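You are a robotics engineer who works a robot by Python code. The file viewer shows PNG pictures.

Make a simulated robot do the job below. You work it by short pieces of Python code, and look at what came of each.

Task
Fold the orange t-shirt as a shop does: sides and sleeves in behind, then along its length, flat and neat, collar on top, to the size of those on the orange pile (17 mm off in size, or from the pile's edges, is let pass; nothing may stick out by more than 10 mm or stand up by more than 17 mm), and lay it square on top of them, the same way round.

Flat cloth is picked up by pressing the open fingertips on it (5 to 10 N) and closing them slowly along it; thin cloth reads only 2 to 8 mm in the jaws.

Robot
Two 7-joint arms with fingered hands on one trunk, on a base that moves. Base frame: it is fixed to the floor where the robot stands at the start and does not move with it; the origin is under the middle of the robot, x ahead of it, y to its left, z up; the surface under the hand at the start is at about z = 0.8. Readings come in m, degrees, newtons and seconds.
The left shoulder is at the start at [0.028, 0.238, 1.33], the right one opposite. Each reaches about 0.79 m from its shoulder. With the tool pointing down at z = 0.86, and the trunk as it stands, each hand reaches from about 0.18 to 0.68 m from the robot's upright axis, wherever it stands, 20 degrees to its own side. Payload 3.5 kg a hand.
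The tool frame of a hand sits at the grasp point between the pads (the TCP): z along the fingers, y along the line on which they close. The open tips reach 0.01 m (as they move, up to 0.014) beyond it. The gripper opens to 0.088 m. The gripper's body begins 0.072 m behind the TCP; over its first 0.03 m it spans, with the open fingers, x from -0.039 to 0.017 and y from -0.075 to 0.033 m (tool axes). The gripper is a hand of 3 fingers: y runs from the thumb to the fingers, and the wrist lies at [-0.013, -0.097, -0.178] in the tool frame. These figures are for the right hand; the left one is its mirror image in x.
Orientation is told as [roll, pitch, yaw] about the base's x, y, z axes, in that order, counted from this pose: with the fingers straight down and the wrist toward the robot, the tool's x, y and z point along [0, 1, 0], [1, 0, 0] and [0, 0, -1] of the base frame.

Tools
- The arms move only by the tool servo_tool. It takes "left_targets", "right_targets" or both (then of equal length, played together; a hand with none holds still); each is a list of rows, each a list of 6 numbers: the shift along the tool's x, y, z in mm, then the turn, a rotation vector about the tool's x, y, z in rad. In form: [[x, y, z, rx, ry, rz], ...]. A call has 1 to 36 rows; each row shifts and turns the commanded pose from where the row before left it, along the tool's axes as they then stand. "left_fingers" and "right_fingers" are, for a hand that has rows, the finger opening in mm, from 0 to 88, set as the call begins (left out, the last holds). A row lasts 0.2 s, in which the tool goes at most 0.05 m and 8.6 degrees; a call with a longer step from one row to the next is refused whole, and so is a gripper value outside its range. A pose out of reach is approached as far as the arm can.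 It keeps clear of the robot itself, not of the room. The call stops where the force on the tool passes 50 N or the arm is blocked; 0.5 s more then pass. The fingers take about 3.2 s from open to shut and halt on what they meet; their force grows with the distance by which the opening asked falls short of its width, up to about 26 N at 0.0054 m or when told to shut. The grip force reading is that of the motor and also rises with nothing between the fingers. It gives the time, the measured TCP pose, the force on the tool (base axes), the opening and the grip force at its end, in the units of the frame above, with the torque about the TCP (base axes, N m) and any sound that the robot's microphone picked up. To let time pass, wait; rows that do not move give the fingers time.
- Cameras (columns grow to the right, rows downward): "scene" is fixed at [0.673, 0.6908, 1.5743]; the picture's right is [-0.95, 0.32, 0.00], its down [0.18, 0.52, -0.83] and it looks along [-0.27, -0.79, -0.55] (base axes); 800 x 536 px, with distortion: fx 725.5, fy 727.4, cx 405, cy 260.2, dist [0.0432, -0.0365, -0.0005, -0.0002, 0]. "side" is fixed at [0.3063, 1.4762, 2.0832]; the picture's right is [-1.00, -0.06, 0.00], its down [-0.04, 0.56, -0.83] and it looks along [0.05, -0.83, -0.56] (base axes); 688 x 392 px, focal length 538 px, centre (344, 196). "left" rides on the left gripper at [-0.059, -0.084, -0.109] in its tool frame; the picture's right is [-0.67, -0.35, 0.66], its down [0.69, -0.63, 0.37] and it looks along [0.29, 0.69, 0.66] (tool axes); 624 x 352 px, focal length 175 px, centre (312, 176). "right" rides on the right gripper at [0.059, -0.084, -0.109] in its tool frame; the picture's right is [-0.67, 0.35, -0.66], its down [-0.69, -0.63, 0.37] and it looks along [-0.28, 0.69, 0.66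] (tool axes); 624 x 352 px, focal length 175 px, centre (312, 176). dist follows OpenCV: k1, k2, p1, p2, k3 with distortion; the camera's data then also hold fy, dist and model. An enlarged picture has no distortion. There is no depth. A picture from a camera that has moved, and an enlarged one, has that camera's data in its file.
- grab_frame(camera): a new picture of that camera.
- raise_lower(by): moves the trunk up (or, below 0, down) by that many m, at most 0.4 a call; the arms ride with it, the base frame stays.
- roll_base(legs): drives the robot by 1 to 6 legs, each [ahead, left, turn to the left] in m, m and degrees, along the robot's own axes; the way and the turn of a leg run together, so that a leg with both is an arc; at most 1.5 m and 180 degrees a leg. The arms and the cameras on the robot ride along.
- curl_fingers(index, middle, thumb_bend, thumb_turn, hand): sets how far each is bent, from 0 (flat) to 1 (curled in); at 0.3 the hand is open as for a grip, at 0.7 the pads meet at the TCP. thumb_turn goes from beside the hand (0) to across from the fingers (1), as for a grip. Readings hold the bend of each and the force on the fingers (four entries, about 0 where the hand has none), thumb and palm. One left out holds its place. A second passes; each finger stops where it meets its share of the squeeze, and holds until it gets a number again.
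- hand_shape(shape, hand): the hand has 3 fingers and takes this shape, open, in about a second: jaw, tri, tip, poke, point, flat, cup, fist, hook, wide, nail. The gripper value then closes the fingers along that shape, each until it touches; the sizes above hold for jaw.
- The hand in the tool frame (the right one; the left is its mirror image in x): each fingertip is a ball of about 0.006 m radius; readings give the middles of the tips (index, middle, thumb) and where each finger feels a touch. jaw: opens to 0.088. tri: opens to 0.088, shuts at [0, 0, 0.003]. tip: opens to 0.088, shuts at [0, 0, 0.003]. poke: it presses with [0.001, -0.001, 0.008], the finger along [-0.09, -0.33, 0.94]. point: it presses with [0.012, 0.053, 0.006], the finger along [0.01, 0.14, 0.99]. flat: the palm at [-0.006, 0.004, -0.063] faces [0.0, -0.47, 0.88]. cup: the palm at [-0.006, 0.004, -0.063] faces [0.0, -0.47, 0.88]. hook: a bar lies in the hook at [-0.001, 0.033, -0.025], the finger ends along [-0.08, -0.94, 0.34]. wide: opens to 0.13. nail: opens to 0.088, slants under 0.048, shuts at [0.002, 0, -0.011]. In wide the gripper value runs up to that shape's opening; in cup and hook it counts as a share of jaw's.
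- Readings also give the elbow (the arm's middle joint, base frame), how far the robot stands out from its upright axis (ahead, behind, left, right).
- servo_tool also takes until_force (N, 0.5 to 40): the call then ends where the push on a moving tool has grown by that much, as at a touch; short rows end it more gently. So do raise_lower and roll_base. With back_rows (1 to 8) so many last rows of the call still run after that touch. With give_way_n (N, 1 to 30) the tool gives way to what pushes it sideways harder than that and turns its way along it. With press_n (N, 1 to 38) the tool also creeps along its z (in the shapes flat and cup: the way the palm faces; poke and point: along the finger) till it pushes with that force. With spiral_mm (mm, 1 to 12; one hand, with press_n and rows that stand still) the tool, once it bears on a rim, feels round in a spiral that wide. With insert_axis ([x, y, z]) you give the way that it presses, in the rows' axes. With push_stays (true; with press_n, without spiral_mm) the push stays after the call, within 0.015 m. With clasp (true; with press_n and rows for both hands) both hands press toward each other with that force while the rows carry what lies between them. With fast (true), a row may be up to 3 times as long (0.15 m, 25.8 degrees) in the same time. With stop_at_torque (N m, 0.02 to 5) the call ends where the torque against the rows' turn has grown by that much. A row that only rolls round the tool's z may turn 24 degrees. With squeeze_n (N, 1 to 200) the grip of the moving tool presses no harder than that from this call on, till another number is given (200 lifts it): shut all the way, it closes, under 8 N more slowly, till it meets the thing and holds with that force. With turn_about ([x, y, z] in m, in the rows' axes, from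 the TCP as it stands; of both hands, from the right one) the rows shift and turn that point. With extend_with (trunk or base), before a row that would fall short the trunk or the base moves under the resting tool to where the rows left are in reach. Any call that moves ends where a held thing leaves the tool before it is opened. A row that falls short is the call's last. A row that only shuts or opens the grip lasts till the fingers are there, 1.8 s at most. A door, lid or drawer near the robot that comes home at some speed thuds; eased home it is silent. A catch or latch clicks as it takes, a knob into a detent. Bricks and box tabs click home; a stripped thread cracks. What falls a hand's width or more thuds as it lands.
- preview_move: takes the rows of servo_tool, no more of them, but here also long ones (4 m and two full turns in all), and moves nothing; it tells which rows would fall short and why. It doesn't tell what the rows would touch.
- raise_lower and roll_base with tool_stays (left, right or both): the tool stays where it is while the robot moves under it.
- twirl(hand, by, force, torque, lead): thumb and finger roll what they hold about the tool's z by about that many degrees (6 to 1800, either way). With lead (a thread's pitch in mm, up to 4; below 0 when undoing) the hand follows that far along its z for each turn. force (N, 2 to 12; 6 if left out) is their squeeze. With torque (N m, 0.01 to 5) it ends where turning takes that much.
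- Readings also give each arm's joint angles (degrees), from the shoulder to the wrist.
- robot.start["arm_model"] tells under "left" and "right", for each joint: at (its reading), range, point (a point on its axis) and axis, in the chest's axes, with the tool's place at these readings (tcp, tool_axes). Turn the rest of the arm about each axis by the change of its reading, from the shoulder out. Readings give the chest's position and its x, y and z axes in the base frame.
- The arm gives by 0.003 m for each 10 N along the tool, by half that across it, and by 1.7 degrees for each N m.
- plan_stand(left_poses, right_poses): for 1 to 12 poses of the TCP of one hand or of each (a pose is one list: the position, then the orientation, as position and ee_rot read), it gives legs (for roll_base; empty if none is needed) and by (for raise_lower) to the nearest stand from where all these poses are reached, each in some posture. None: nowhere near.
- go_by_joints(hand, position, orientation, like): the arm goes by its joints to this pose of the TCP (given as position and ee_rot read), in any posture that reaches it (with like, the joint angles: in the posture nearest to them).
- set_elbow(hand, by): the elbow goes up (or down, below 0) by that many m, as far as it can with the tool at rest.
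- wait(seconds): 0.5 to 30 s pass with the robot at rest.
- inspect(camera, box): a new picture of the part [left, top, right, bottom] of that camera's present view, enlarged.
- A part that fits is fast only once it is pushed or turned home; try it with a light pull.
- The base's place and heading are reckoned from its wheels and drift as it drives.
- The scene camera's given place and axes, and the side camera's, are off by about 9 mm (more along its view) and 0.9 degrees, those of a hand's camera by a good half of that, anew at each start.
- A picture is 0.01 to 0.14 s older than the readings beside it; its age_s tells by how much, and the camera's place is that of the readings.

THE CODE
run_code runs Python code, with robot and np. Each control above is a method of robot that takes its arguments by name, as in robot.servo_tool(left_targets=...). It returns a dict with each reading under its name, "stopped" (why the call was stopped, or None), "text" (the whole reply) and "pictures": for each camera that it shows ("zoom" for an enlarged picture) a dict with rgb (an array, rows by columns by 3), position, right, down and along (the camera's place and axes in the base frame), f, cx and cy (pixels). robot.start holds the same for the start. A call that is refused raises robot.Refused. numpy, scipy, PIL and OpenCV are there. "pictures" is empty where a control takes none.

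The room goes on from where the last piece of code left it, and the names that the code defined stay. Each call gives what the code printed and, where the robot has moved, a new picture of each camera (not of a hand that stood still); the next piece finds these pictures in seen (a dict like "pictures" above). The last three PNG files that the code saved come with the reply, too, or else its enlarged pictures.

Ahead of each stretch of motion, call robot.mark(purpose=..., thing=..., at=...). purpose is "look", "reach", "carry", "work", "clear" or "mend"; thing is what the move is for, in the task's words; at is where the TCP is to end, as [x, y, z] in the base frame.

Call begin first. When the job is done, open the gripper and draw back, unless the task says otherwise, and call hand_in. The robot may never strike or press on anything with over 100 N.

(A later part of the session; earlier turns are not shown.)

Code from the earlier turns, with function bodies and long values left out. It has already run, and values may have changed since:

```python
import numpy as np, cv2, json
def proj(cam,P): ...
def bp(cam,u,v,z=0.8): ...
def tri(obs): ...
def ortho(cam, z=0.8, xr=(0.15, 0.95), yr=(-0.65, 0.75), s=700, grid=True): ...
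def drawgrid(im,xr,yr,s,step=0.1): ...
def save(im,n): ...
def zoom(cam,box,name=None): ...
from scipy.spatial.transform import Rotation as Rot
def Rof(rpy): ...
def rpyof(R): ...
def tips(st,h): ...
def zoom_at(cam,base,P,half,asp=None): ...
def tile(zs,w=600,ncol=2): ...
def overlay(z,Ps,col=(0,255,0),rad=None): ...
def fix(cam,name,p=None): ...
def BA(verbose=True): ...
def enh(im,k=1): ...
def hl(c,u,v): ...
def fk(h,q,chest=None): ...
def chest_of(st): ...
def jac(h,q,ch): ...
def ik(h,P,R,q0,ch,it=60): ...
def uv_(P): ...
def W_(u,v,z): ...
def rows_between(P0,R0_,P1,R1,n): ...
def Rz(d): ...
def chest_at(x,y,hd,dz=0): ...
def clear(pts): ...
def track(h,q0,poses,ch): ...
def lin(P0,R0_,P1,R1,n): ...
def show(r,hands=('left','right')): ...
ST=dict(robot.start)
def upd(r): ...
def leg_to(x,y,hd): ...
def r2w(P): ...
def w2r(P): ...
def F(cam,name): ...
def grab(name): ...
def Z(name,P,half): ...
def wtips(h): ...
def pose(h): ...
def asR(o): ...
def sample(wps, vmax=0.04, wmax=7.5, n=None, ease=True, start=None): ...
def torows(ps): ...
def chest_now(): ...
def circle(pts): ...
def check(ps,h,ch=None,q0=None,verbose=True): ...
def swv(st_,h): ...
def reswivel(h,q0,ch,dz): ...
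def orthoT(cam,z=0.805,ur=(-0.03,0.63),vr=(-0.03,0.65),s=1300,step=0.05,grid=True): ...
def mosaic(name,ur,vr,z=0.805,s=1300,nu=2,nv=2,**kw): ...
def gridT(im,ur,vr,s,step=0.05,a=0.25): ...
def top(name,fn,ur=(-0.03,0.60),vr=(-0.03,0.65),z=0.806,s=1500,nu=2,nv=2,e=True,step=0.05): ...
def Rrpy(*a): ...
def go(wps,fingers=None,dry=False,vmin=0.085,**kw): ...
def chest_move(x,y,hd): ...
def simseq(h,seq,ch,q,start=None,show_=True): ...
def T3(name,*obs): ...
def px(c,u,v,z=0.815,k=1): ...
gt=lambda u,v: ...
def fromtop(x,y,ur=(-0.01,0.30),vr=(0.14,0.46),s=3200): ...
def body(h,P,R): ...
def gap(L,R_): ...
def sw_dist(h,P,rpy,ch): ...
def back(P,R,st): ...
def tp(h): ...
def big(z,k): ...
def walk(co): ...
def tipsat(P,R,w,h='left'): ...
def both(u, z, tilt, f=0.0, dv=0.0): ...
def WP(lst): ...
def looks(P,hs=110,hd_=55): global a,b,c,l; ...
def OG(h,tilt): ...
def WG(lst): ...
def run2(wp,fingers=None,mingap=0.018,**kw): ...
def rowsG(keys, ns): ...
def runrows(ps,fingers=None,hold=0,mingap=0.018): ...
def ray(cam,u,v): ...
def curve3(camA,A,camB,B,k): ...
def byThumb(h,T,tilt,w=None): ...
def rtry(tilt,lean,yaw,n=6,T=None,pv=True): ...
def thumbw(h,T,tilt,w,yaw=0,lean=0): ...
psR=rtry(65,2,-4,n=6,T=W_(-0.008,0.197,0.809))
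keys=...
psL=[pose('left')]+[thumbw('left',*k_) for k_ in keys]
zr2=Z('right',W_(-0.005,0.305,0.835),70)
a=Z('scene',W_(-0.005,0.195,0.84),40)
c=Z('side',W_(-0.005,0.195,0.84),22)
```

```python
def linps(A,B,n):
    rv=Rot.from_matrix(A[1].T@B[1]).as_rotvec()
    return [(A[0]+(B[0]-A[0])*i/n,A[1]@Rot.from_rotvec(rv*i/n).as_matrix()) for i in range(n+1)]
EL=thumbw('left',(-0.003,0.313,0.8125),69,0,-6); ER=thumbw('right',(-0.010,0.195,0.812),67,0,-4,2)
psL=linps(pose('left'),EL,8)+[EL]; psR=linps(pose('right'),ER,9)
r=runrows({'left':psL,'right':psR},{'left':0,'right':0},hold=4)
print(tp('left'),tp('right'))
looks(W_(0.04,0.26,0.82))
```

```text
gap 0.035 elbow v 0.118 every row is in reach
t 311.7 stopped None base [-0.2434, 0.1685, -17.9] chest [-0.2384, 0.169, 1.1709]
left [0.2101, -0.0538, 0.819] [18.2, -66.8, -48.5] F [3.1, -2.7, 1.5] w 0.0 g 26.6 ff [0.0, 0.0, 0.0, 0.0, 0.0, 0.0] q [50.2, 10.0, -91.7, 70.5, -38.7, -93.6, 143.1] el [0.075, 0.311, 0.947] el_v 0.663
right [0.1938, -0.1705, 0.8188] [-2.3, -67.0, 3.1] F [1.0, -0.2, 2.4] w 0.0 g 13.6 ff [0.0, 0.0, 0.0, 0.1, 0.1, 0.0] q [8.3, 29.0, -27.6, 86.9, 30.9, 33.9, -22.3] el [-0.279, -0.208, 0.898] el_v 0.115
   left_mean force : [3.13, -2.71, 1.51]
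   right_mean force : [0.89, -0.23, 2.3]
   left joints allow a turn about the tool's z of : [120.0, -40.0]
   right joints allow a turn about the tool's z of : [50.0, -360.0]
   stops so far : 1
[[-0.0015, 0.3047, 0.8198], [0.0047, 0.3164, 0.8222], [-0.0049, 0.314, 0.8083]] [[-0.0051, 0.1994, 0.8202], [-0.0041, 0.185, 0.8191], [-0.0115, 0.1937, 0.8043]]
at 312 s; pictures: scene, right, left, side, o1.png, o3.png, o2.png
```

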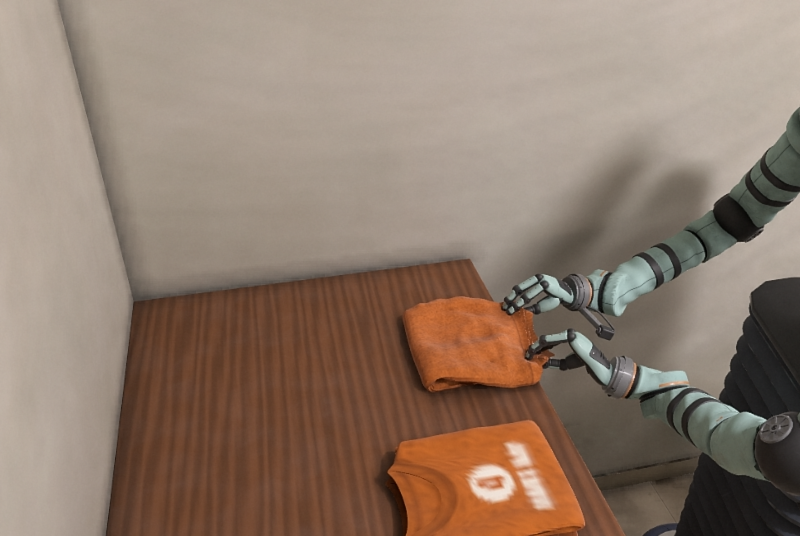

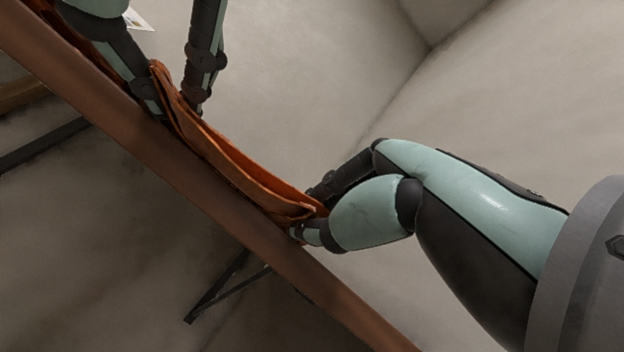

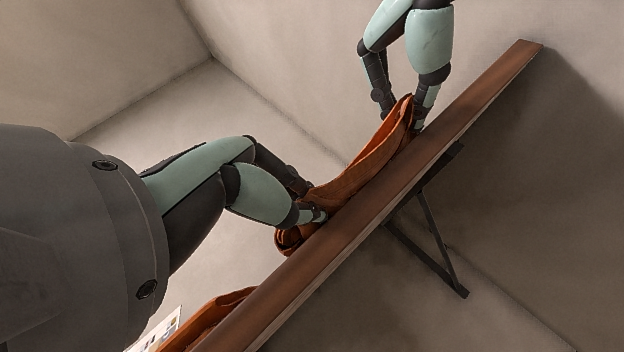

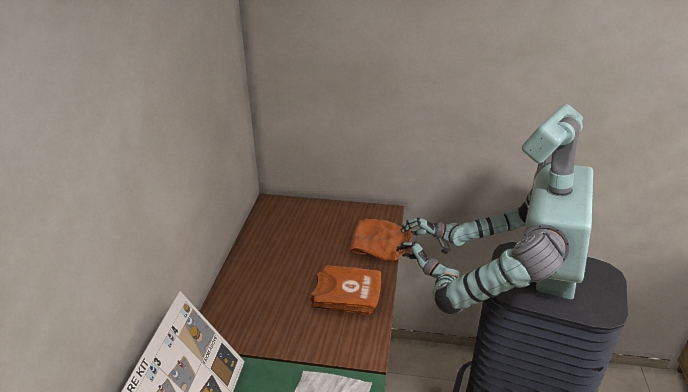

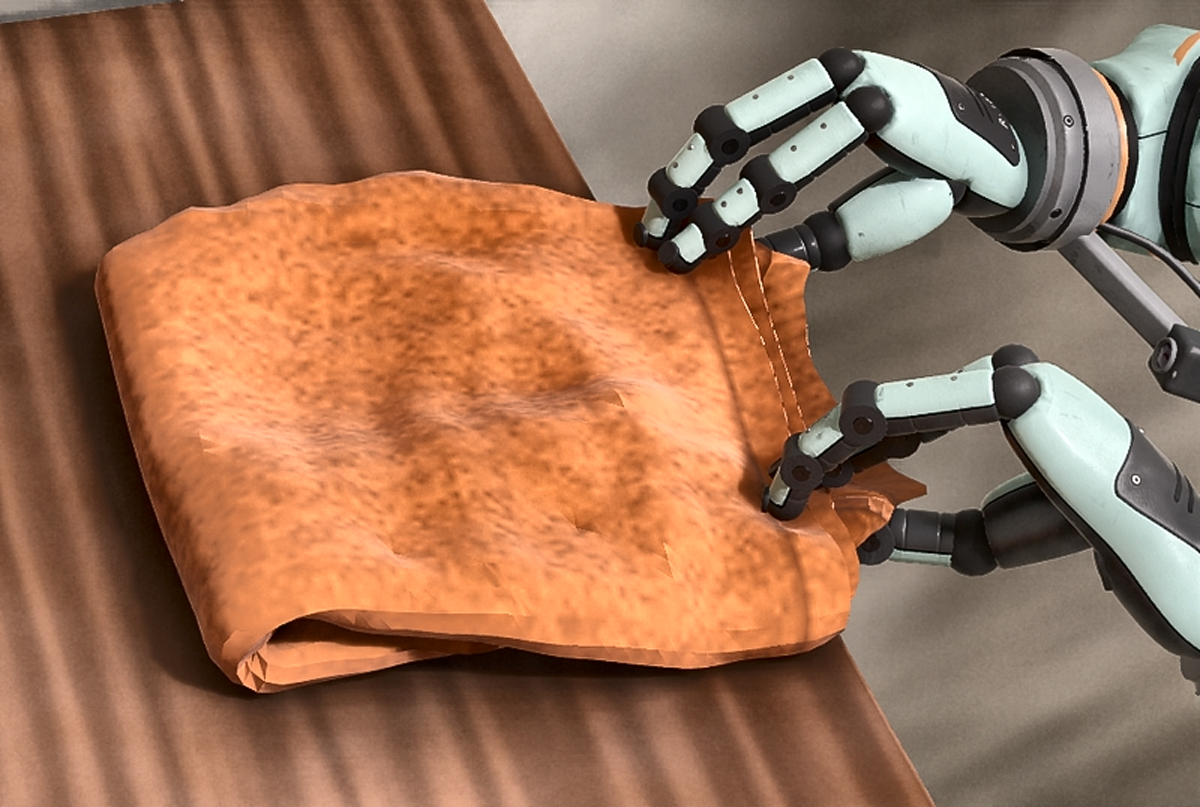

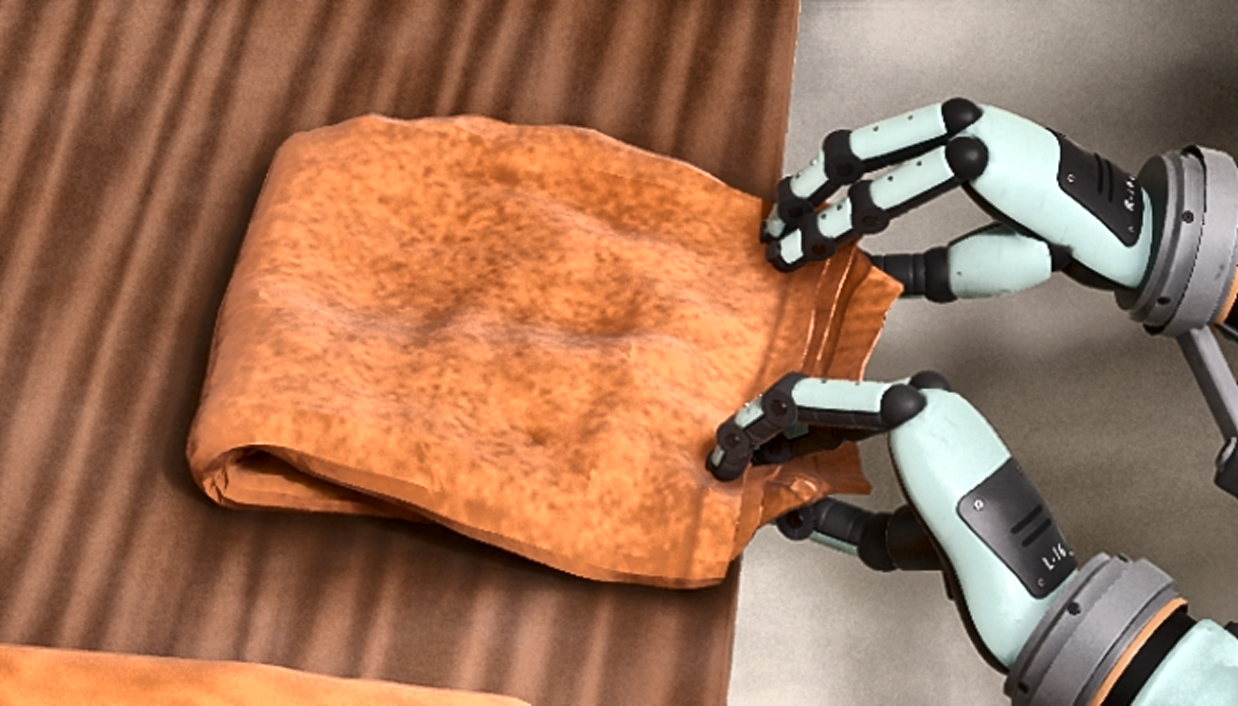

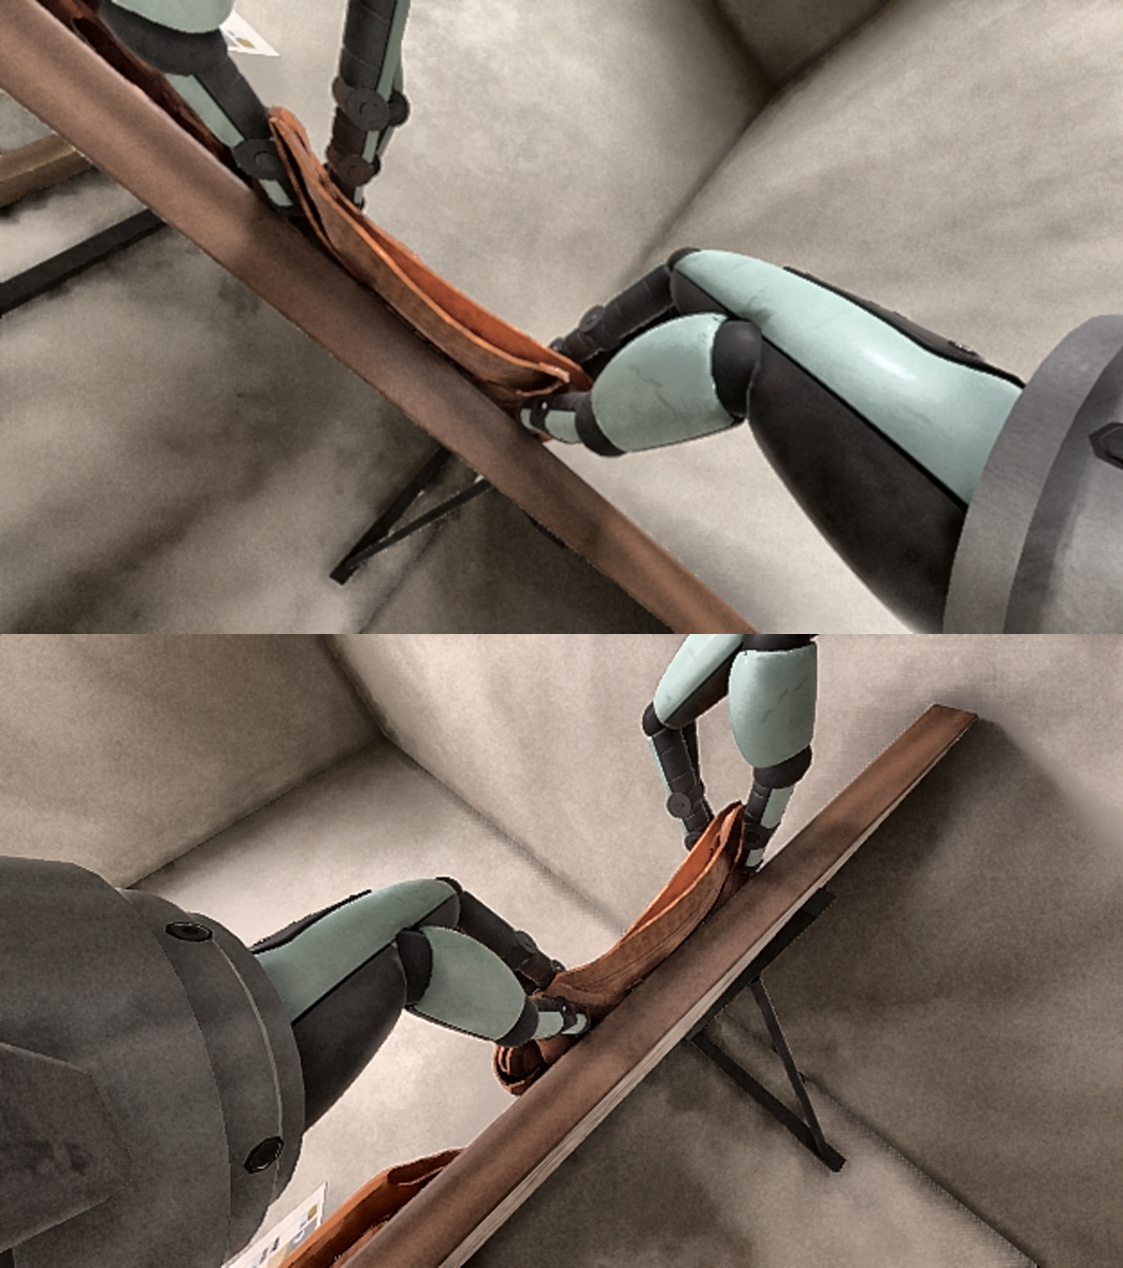

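```python
i1=top('scene',None,ur=(-0.08,0.22),vr=(0.10,0.40),z=0.82,s=2400,step=0.02)
i2=top('side',None,ur=(-0.08,0.22),vr=(0.10,0.40),z=0.82,s=2400,step=0.02)
save(np.hstack([i1,i2]),'o1.png')
z3=Z('left',W_(-0.005,0.34,0.815),55); save(big(z3,2),'o2.png')
a=Z('scene',W_(0.0,0.335,0.82),40); save(big(a,1.5),'o3.png')
```

```text
at 312 s; pictures: o1.png, o2.png, o3.png
```

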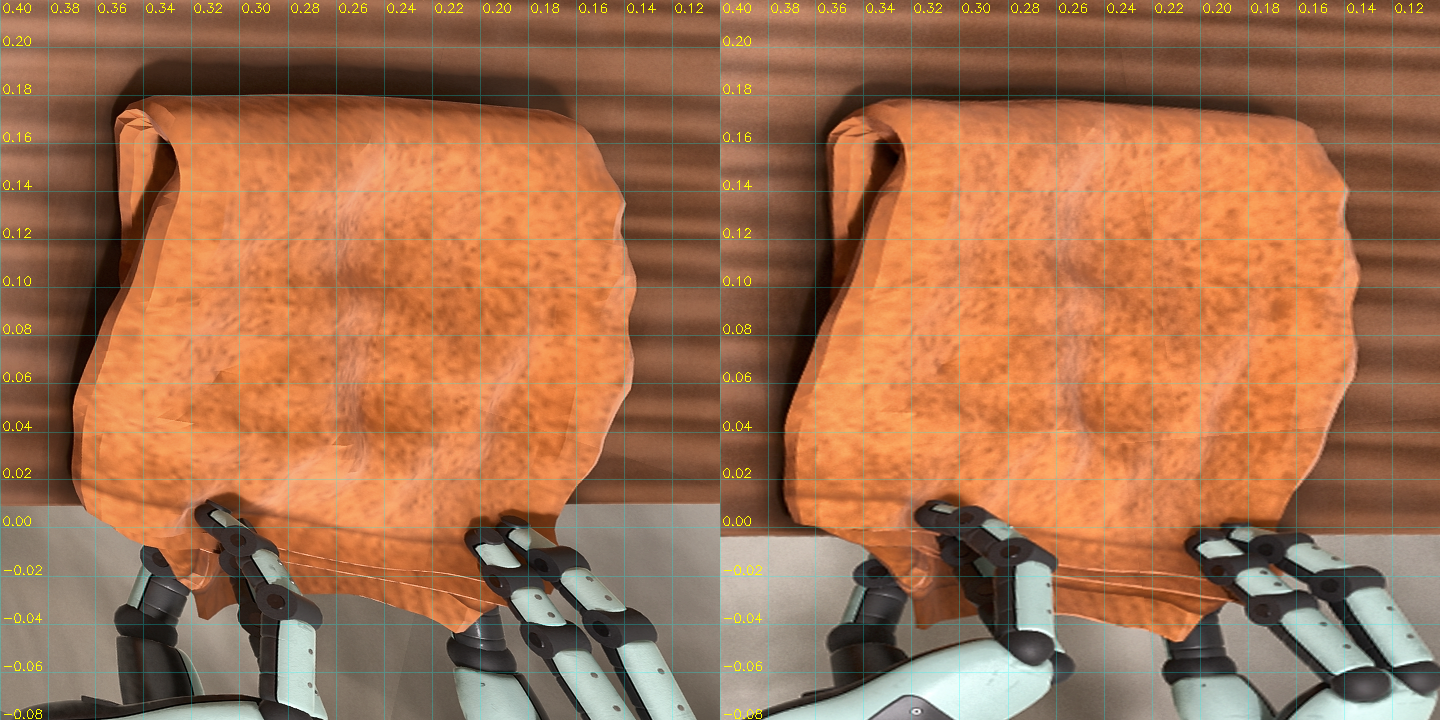

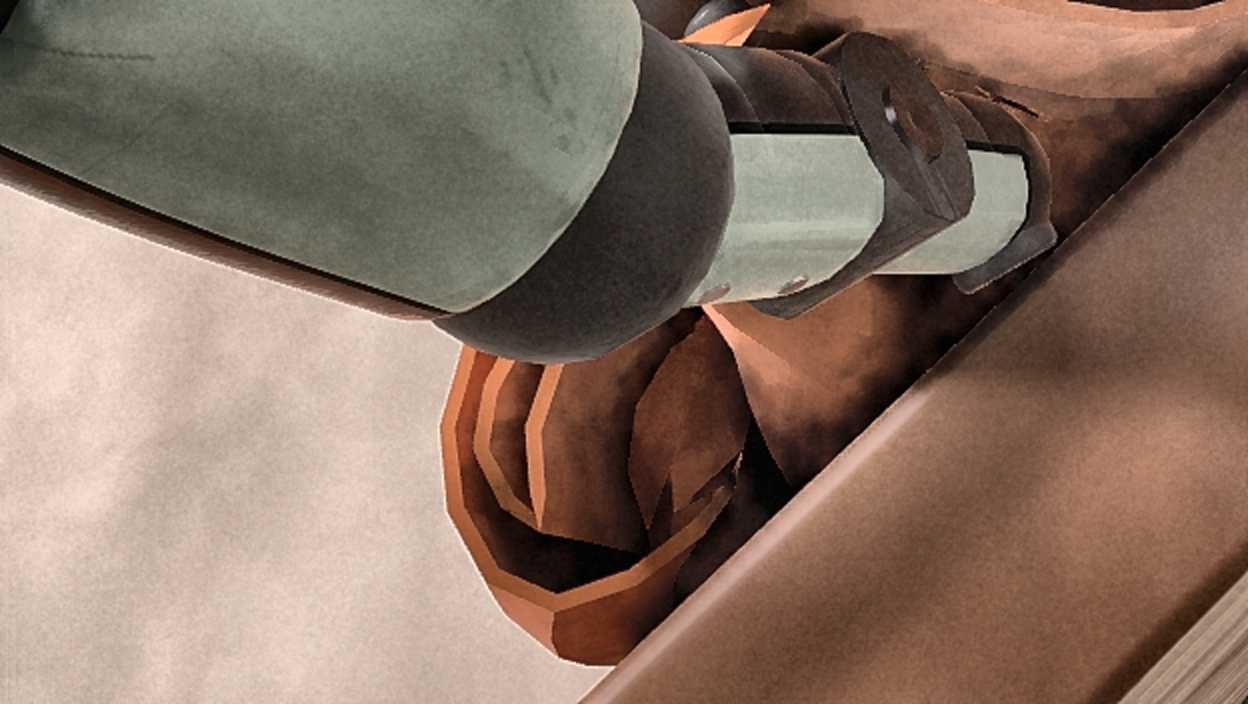

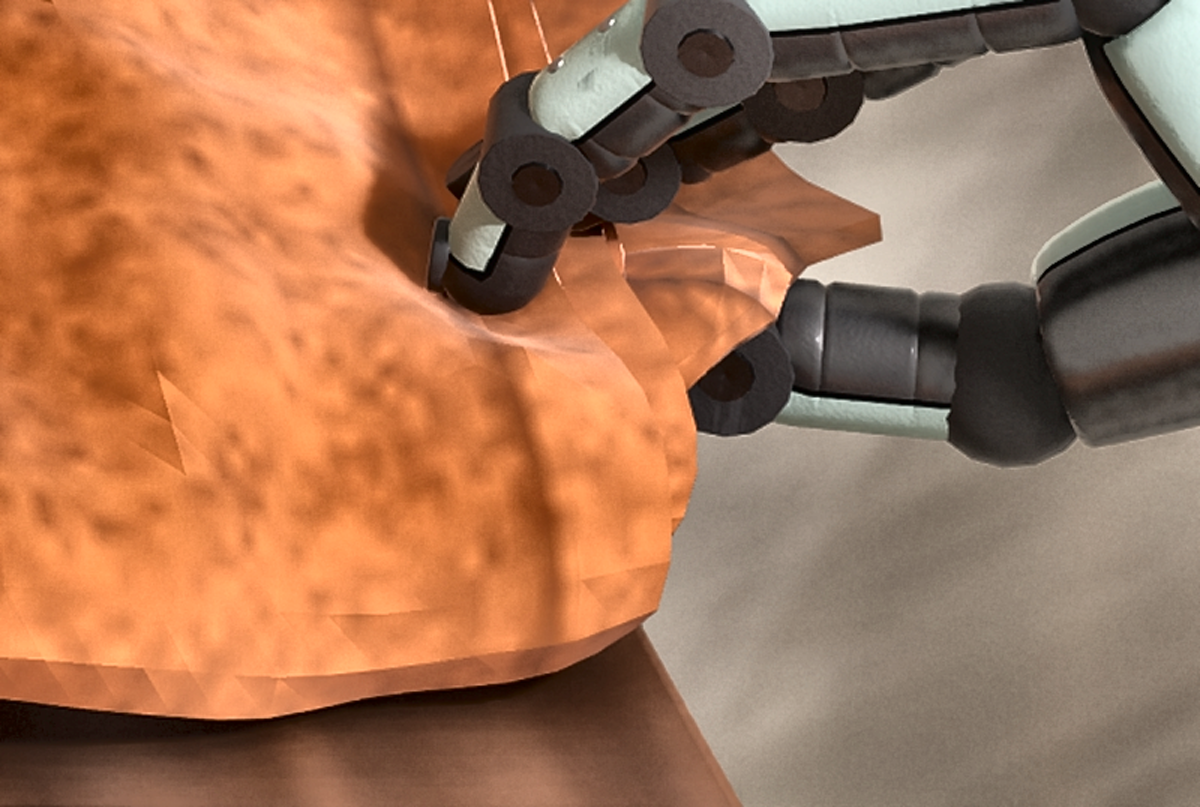

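```python
for tl,yw,ln in ((69,-6,-15),(69,-6,-24),(62,-6,-24),(62,-6,-30),(62,0,-28),(56,-6,-30),(62,-10,-30)):
    E=thumbw('left',(-0.007,0.313,0.809),tl,38,yw,ln); E2=thumbw('left',(-0.003,0.313,0.8125),tl,0,yw,ln)
    ps=linps(pose('left'),E,8)+linps(E,E2,4)[1:]; o=check(ps,'left',verbose=False)
    print(tl,yw,ln,o[-1][0].round(),'err %.4f'%max(x[1] for x in o),min(gap(p_,pose('right'))[0] for p_ in ps),robot.preview_move(left_targets=torows(ps))['text'].split('\n')[0][:70],tipsat(*E,38,'left'))
```

```text
69 -6 -15 [ 46.   6. -88.  62. -45. -97. 162.] err 0.0001 0.026 every row is in reach [[0.0071, 0.3068, 0.857], [0.0138, 0.319, 0.8552], [-0.0071, 0.3131, 0.8092]]
69 -6 -24 [ 39.   2. -76.  55. -62. -92. 170.] err 0.0002 0.021 every row is in reach [[0.0079, 0.3143, 0.8572], [0.0146, 0.3261, 0.8533], [-0.0071, 0.3131, 0.8092]]
62 -6 -24 [ 45.   7. -86.  65. -44. -94. 169.] err 0.0001 0.03 every row is in reach [[0.0132, 0.3129, 0.8552], [0.02, 0.3243, 0.8508], [-0.0071, 0.3131, 0.8092]]
62 -6 -30 [ 35.   3. -70.  61. -67. -82. 170.] err 0.0002 0.029 every row is in reach [[0.0137, 0.3177, 0.8548], [0.0204, 0.3286, 0.8491], [-0.0071, 0.3132, 0.8092]]
62 0 -28 [ 40.   2. -77.  59. -52. -95. 170.] err 0.0001 0.013 every row is in reach [[0.0131, 0.3182, 0.855], [0.0186, 0.33, 0.8497], [-0.0071, 0.3131, 0.8092]]
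56 -6 -30 [ 42.   9. -81.  69. -49. -86. 170.] err 0.0002 0.034 every row is in reach [[0.018, 0.3161, 0.8527], [0.0247, 0.3267, 0.8466], [-0.007, 0.3132, 0.8092]]
62 -10 -30 [ 33.   5. -67.  63. -75. -75. 170.] err 0.0002 0.036 every row is in reach [[0.014, 0.3163, 0.8548], [0.0214, 0.3267, 0.8491], [-0.0071, 0.3132, 0.8092]]
at 312 s; pictures: scene, side
```

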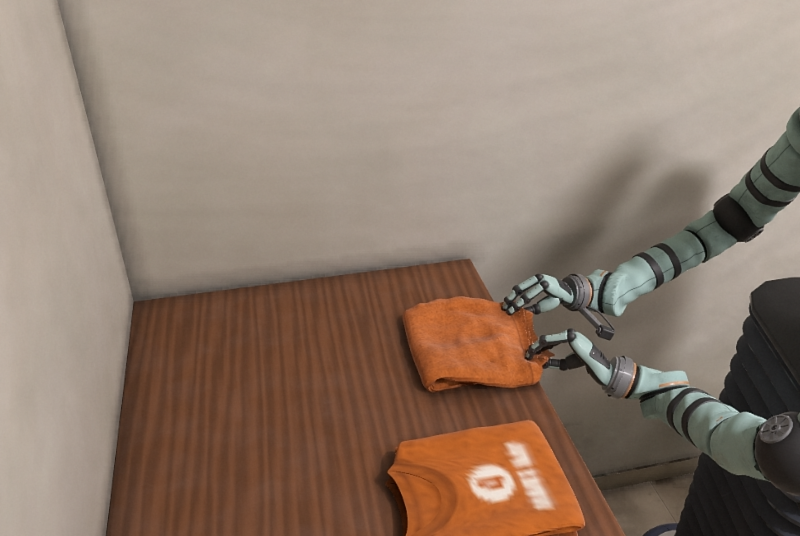

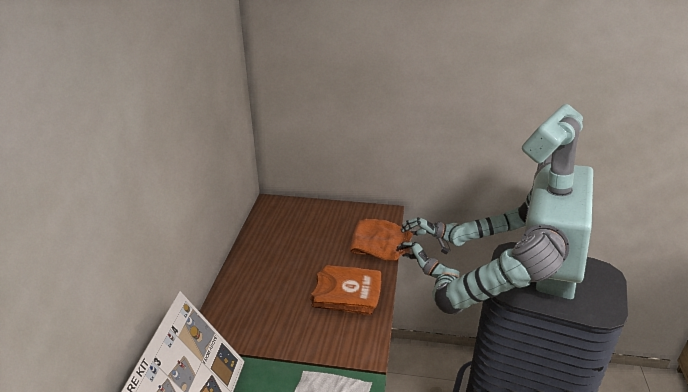

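```python
robot.mark(purpose='mend',thing='orange t-shirt, left hem corner',at=[float(x) for x in W_(0.0,0.313,0.82)])
T_=(-0.007,0.313,0.8095)
ws=[3,8,13.5,19,24.5,30,35.5,41,46.5,50,50,50,50]
lns=[0,0,0,0,0,0,-2,-6,-11,-16,-21,-25,-27]
ps=[pose('left')]+[thumbw('left',T_,69+ln*7/27,w,-6,ln) for w,ln in zip(ws,lns)]
rows=torows(ps)+[[0]*6]
pv=robot.preview_move(left_targets=rows)['text'].split('\n')[0]; gs=min(gap(p_,pose('right'))[0] for p_ in ps); print(pv,gs)
assert pv.startswith('every') and gs>0.018
r=upd(robot.servo_tool(left_targets=rows,left_fingers=50)); show(r); print(tp('left'),tp('right'))
i1=top('scene',None,ur=(-0.08,0.22),vr=(0.10,0.40),z=0.82,s=2400,step=0.02)
i2=top('side',None,ur=(-0.08,0.22),vr=(0.10,0.40),z=0.82,s=2400,step=0.02)
looks(W_(0.04,0.26,0.82)); save(np.hstack([i1,i2]),'o3.png')
```

```text
every row is in reach 0.03
t 315.2 stopped None base [-0.2434, 0.1685, -17.9] chest [-0.2386, 0.169, 1.1716]
left [0.2191, -0.0487, 0.8375] [-49.3, -62.6, 11.9] F [0.8, -3.4, 2.1] w 0.0497 g 0.1 ff [0.1, 0.1, 0.0, 0.1, 0.0, 0.0] q [45.6, 9.6, -83.9, 69.4, -44.7, -93.7, 168.5] el [0.061, 0.319, 0.934] el_v 0.669
right [0.1938, -0.1702, 0.8186] [-2.2, -67.0, 3.1] F [1.1, -0.3, 3.1] w 0.0 g 25.8 ff [0.0, 0.0, 0.0, 0.1, 0.1, 0.0] q [8.4, 28.9, -27.7, 86.6, 30.7, 34.2, -22.3] el [-0.278, -0.208, 0.898] el_v 0.115
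   left joints allow a turn about the tool's z of : [170.0, -30.0]
   stops so far : 1
[[0.0185, 0.3167, 0.8655], [0.0245, 0.328, 0.8606], [-0.0079, 0.3131, 0.8083]] [[-0.0045, 0.2004, 0.8199], [-0.0015, 0.1863, 0.8196], [-0.011, 0.1934, 0.8047]]
at 315 s; pictures: scene, left, side, o1.png, o2.png, o3.png
```

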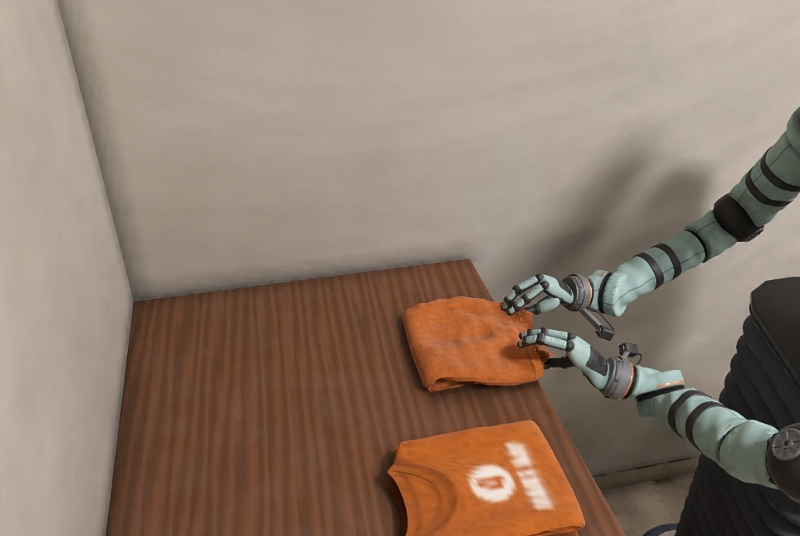

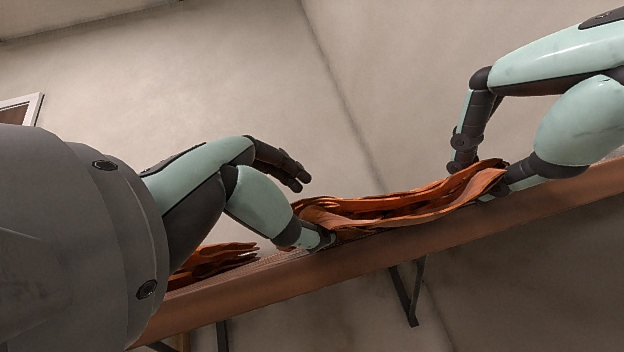

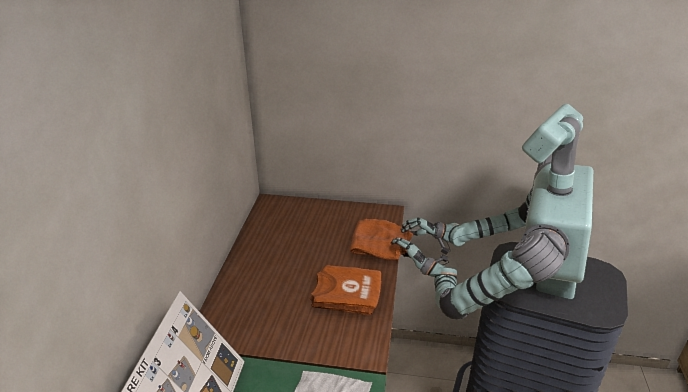

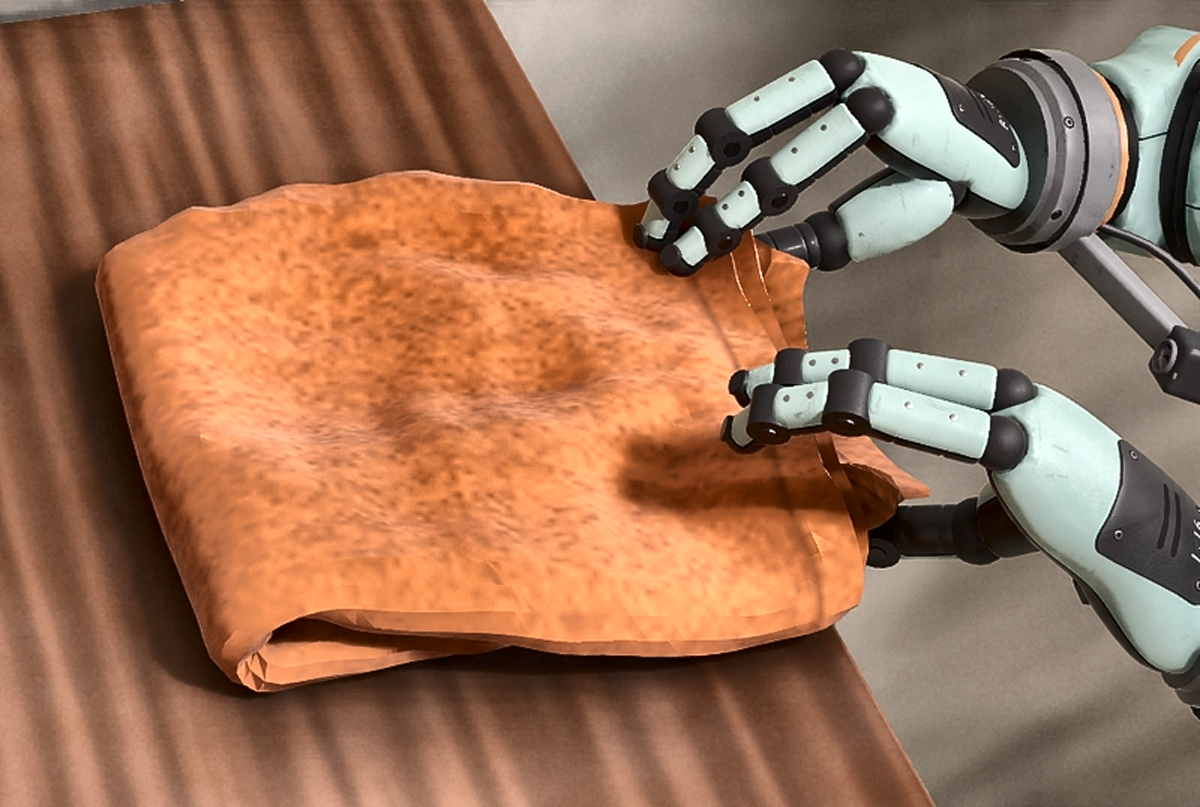

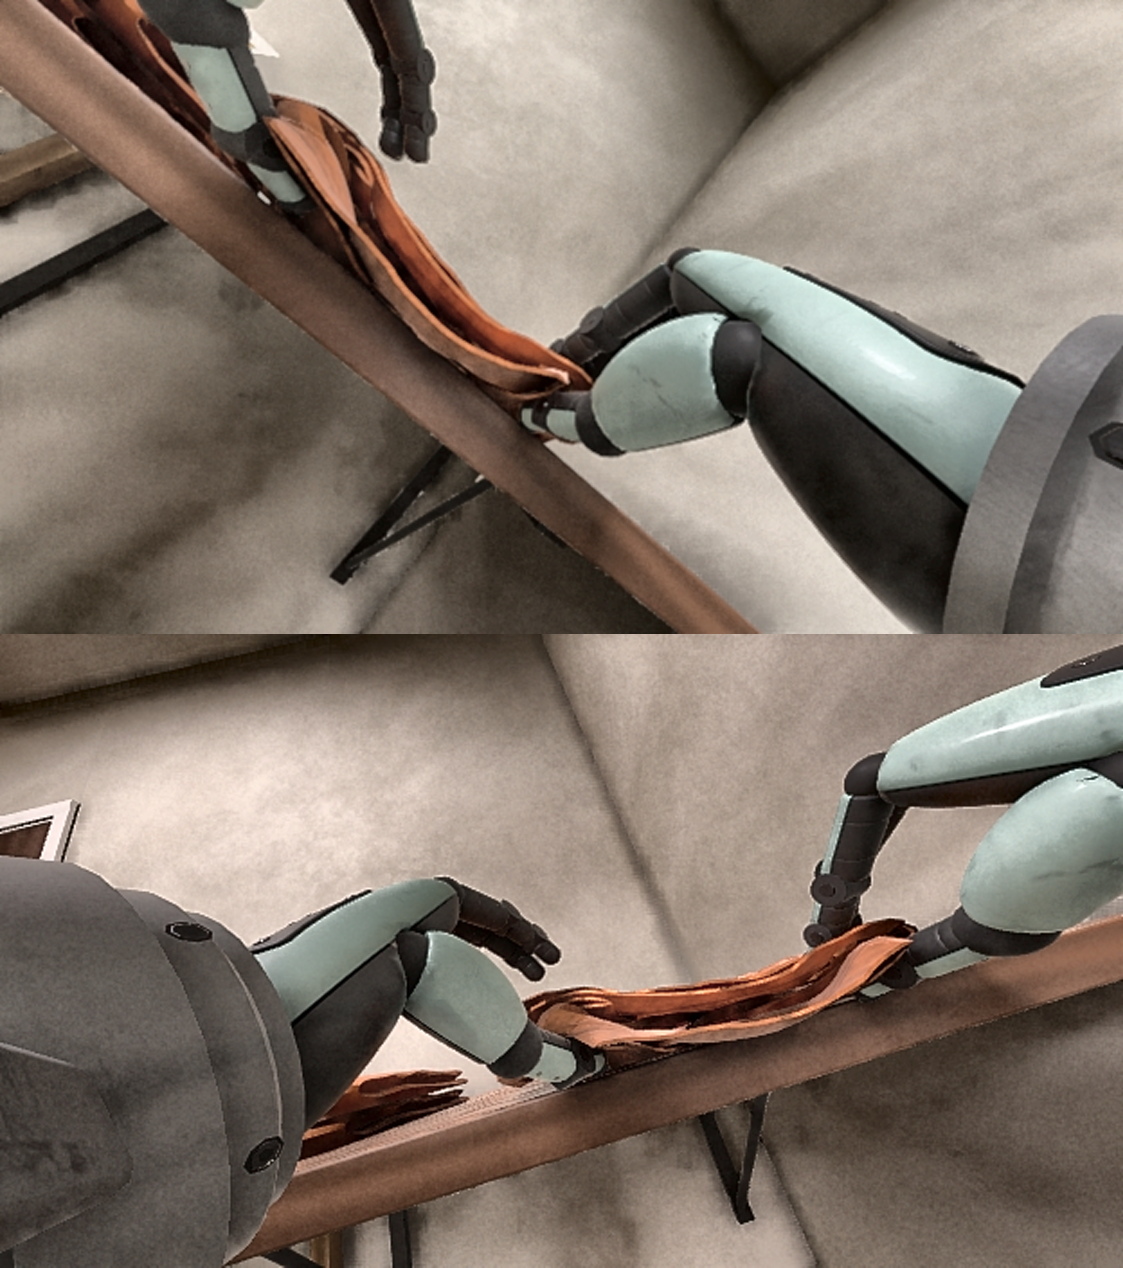

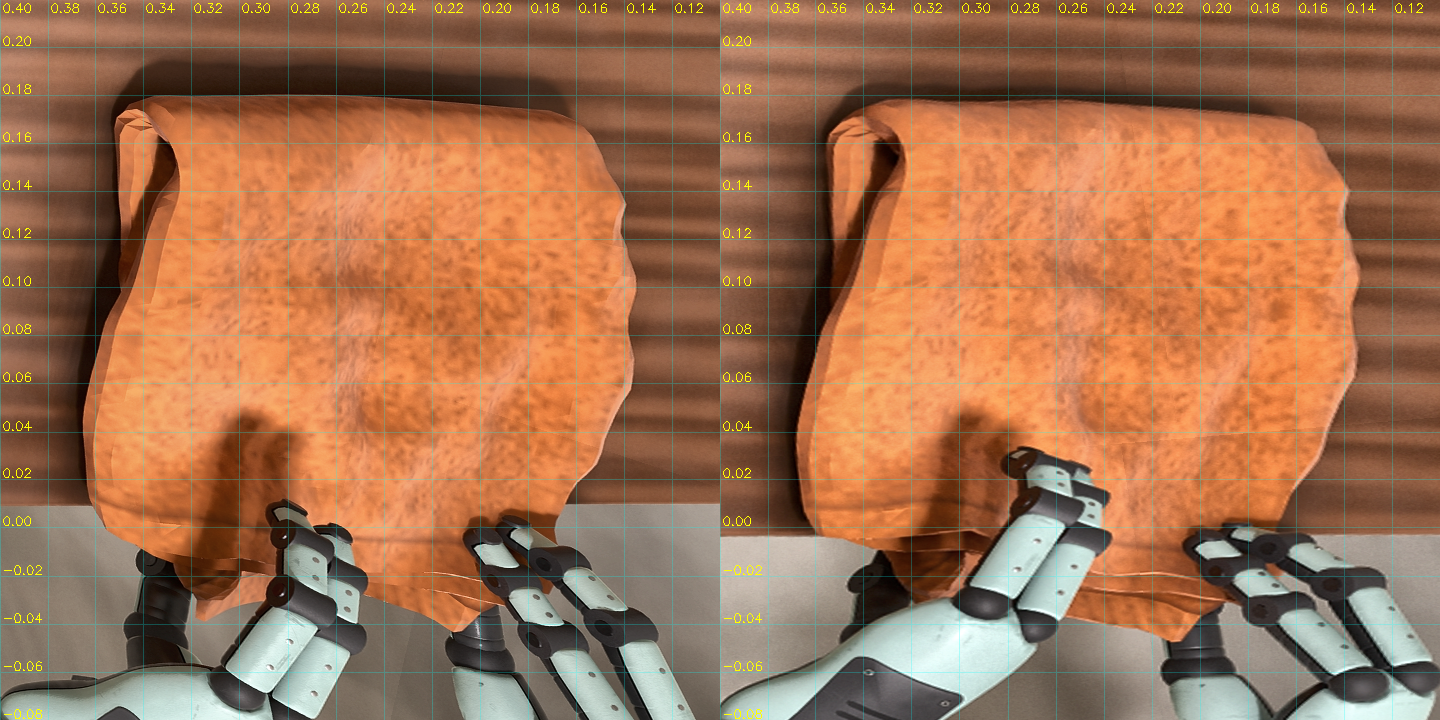

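```python
ws=[47,41.5,36,30.5,25,19.5,14,8.5,3,0]
Ts=[(-0.007+0.004*i/9,0.313,0.8095+0.003*i/9) for i in range(10)]
ps=[pose('left')]+[thumbw('left',T_,62,w,-6,-27 if w>20 else -27+(20-w)*0.5) for T_,w in zip(Ts,ws)]
rows=torows(ps)+[[0]*6]*3
pv=robot.preview_move(left_targets=rows)['text'].split('\n')[0]; gs=min(gap(p_,pose('right'))[0] for p_ in ps); print(pv,gs)
assert pv.startswith('every') and gs>0.018
r=upd(robot.servo_tool(left_targets=rows,left_fingers=0)); show(r); print(tp('left'),tp('right'))
i1=top('scene',None,ur=(-0.08,0.22),vr=(0.10,0.40),z=0.82,s=2400,step=0.02)
i2=top('side',None,ur=(-0.08,0.22),vr=(0.10,0.40),z=0.82,s=2400,step=0.02)
looks(W_(0.04,0.26,0.82)); save(np.hstack([i1,i2]),'o3.png')
```

```text
every row is in reach 0.032
t 318.2 stopped None base [-0.2434, 0.1685, -17.9] chest [-0.2386, 0.1691, 1.171]
left [0.211, -0.0515, 0.8194] [-27.9, -64.8, -7.3] F [2.5, -2.0, 2.8] w 0.0 g 20.3 ff [0.0, 0.1, 0.0, 0.0, 0.0, 0.1] q [47.0, 9.6, -87.5, 69.9, -40.9, -93.0, 159.6] el [0.065, 0.316, 0.937] el_v 0.667
right [0.1937, -0.17, 0.8187] [-2.3, -67.0, 3.1] F [1.0, -0.5, 3.3] w 0.0 g 25.8 ff [0.0, 0.0, 0.1, 0.1, 0.1, 0.0] q [8.3, 28.9, -27.6, 86.8, 30.8, 34.1, -22.3] el [-0.278, -0.208, 0.898] el_v 0.115
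   left_mean force : [2.62, -2.35, 3.66]
   right_mean force : [0.97, -0.47, 3.32]
   left joints allow a turn about the tool's z of : [150.0, -40.0]
   stops so far : 1
[[0.0, 0.3076, 0.8238], [0.0067, 0.3184, 0.8204], [-0.0036, 0.3126, 0.808]] [[-0.0046, 0.2006, 0.82], [-0.0016, 0.1864, 0.8197], [-0.0111, 0.1936, 0.8048]]
at 319 s; pictures: scene, left, side, o1.png, o2.png, o3.png
```

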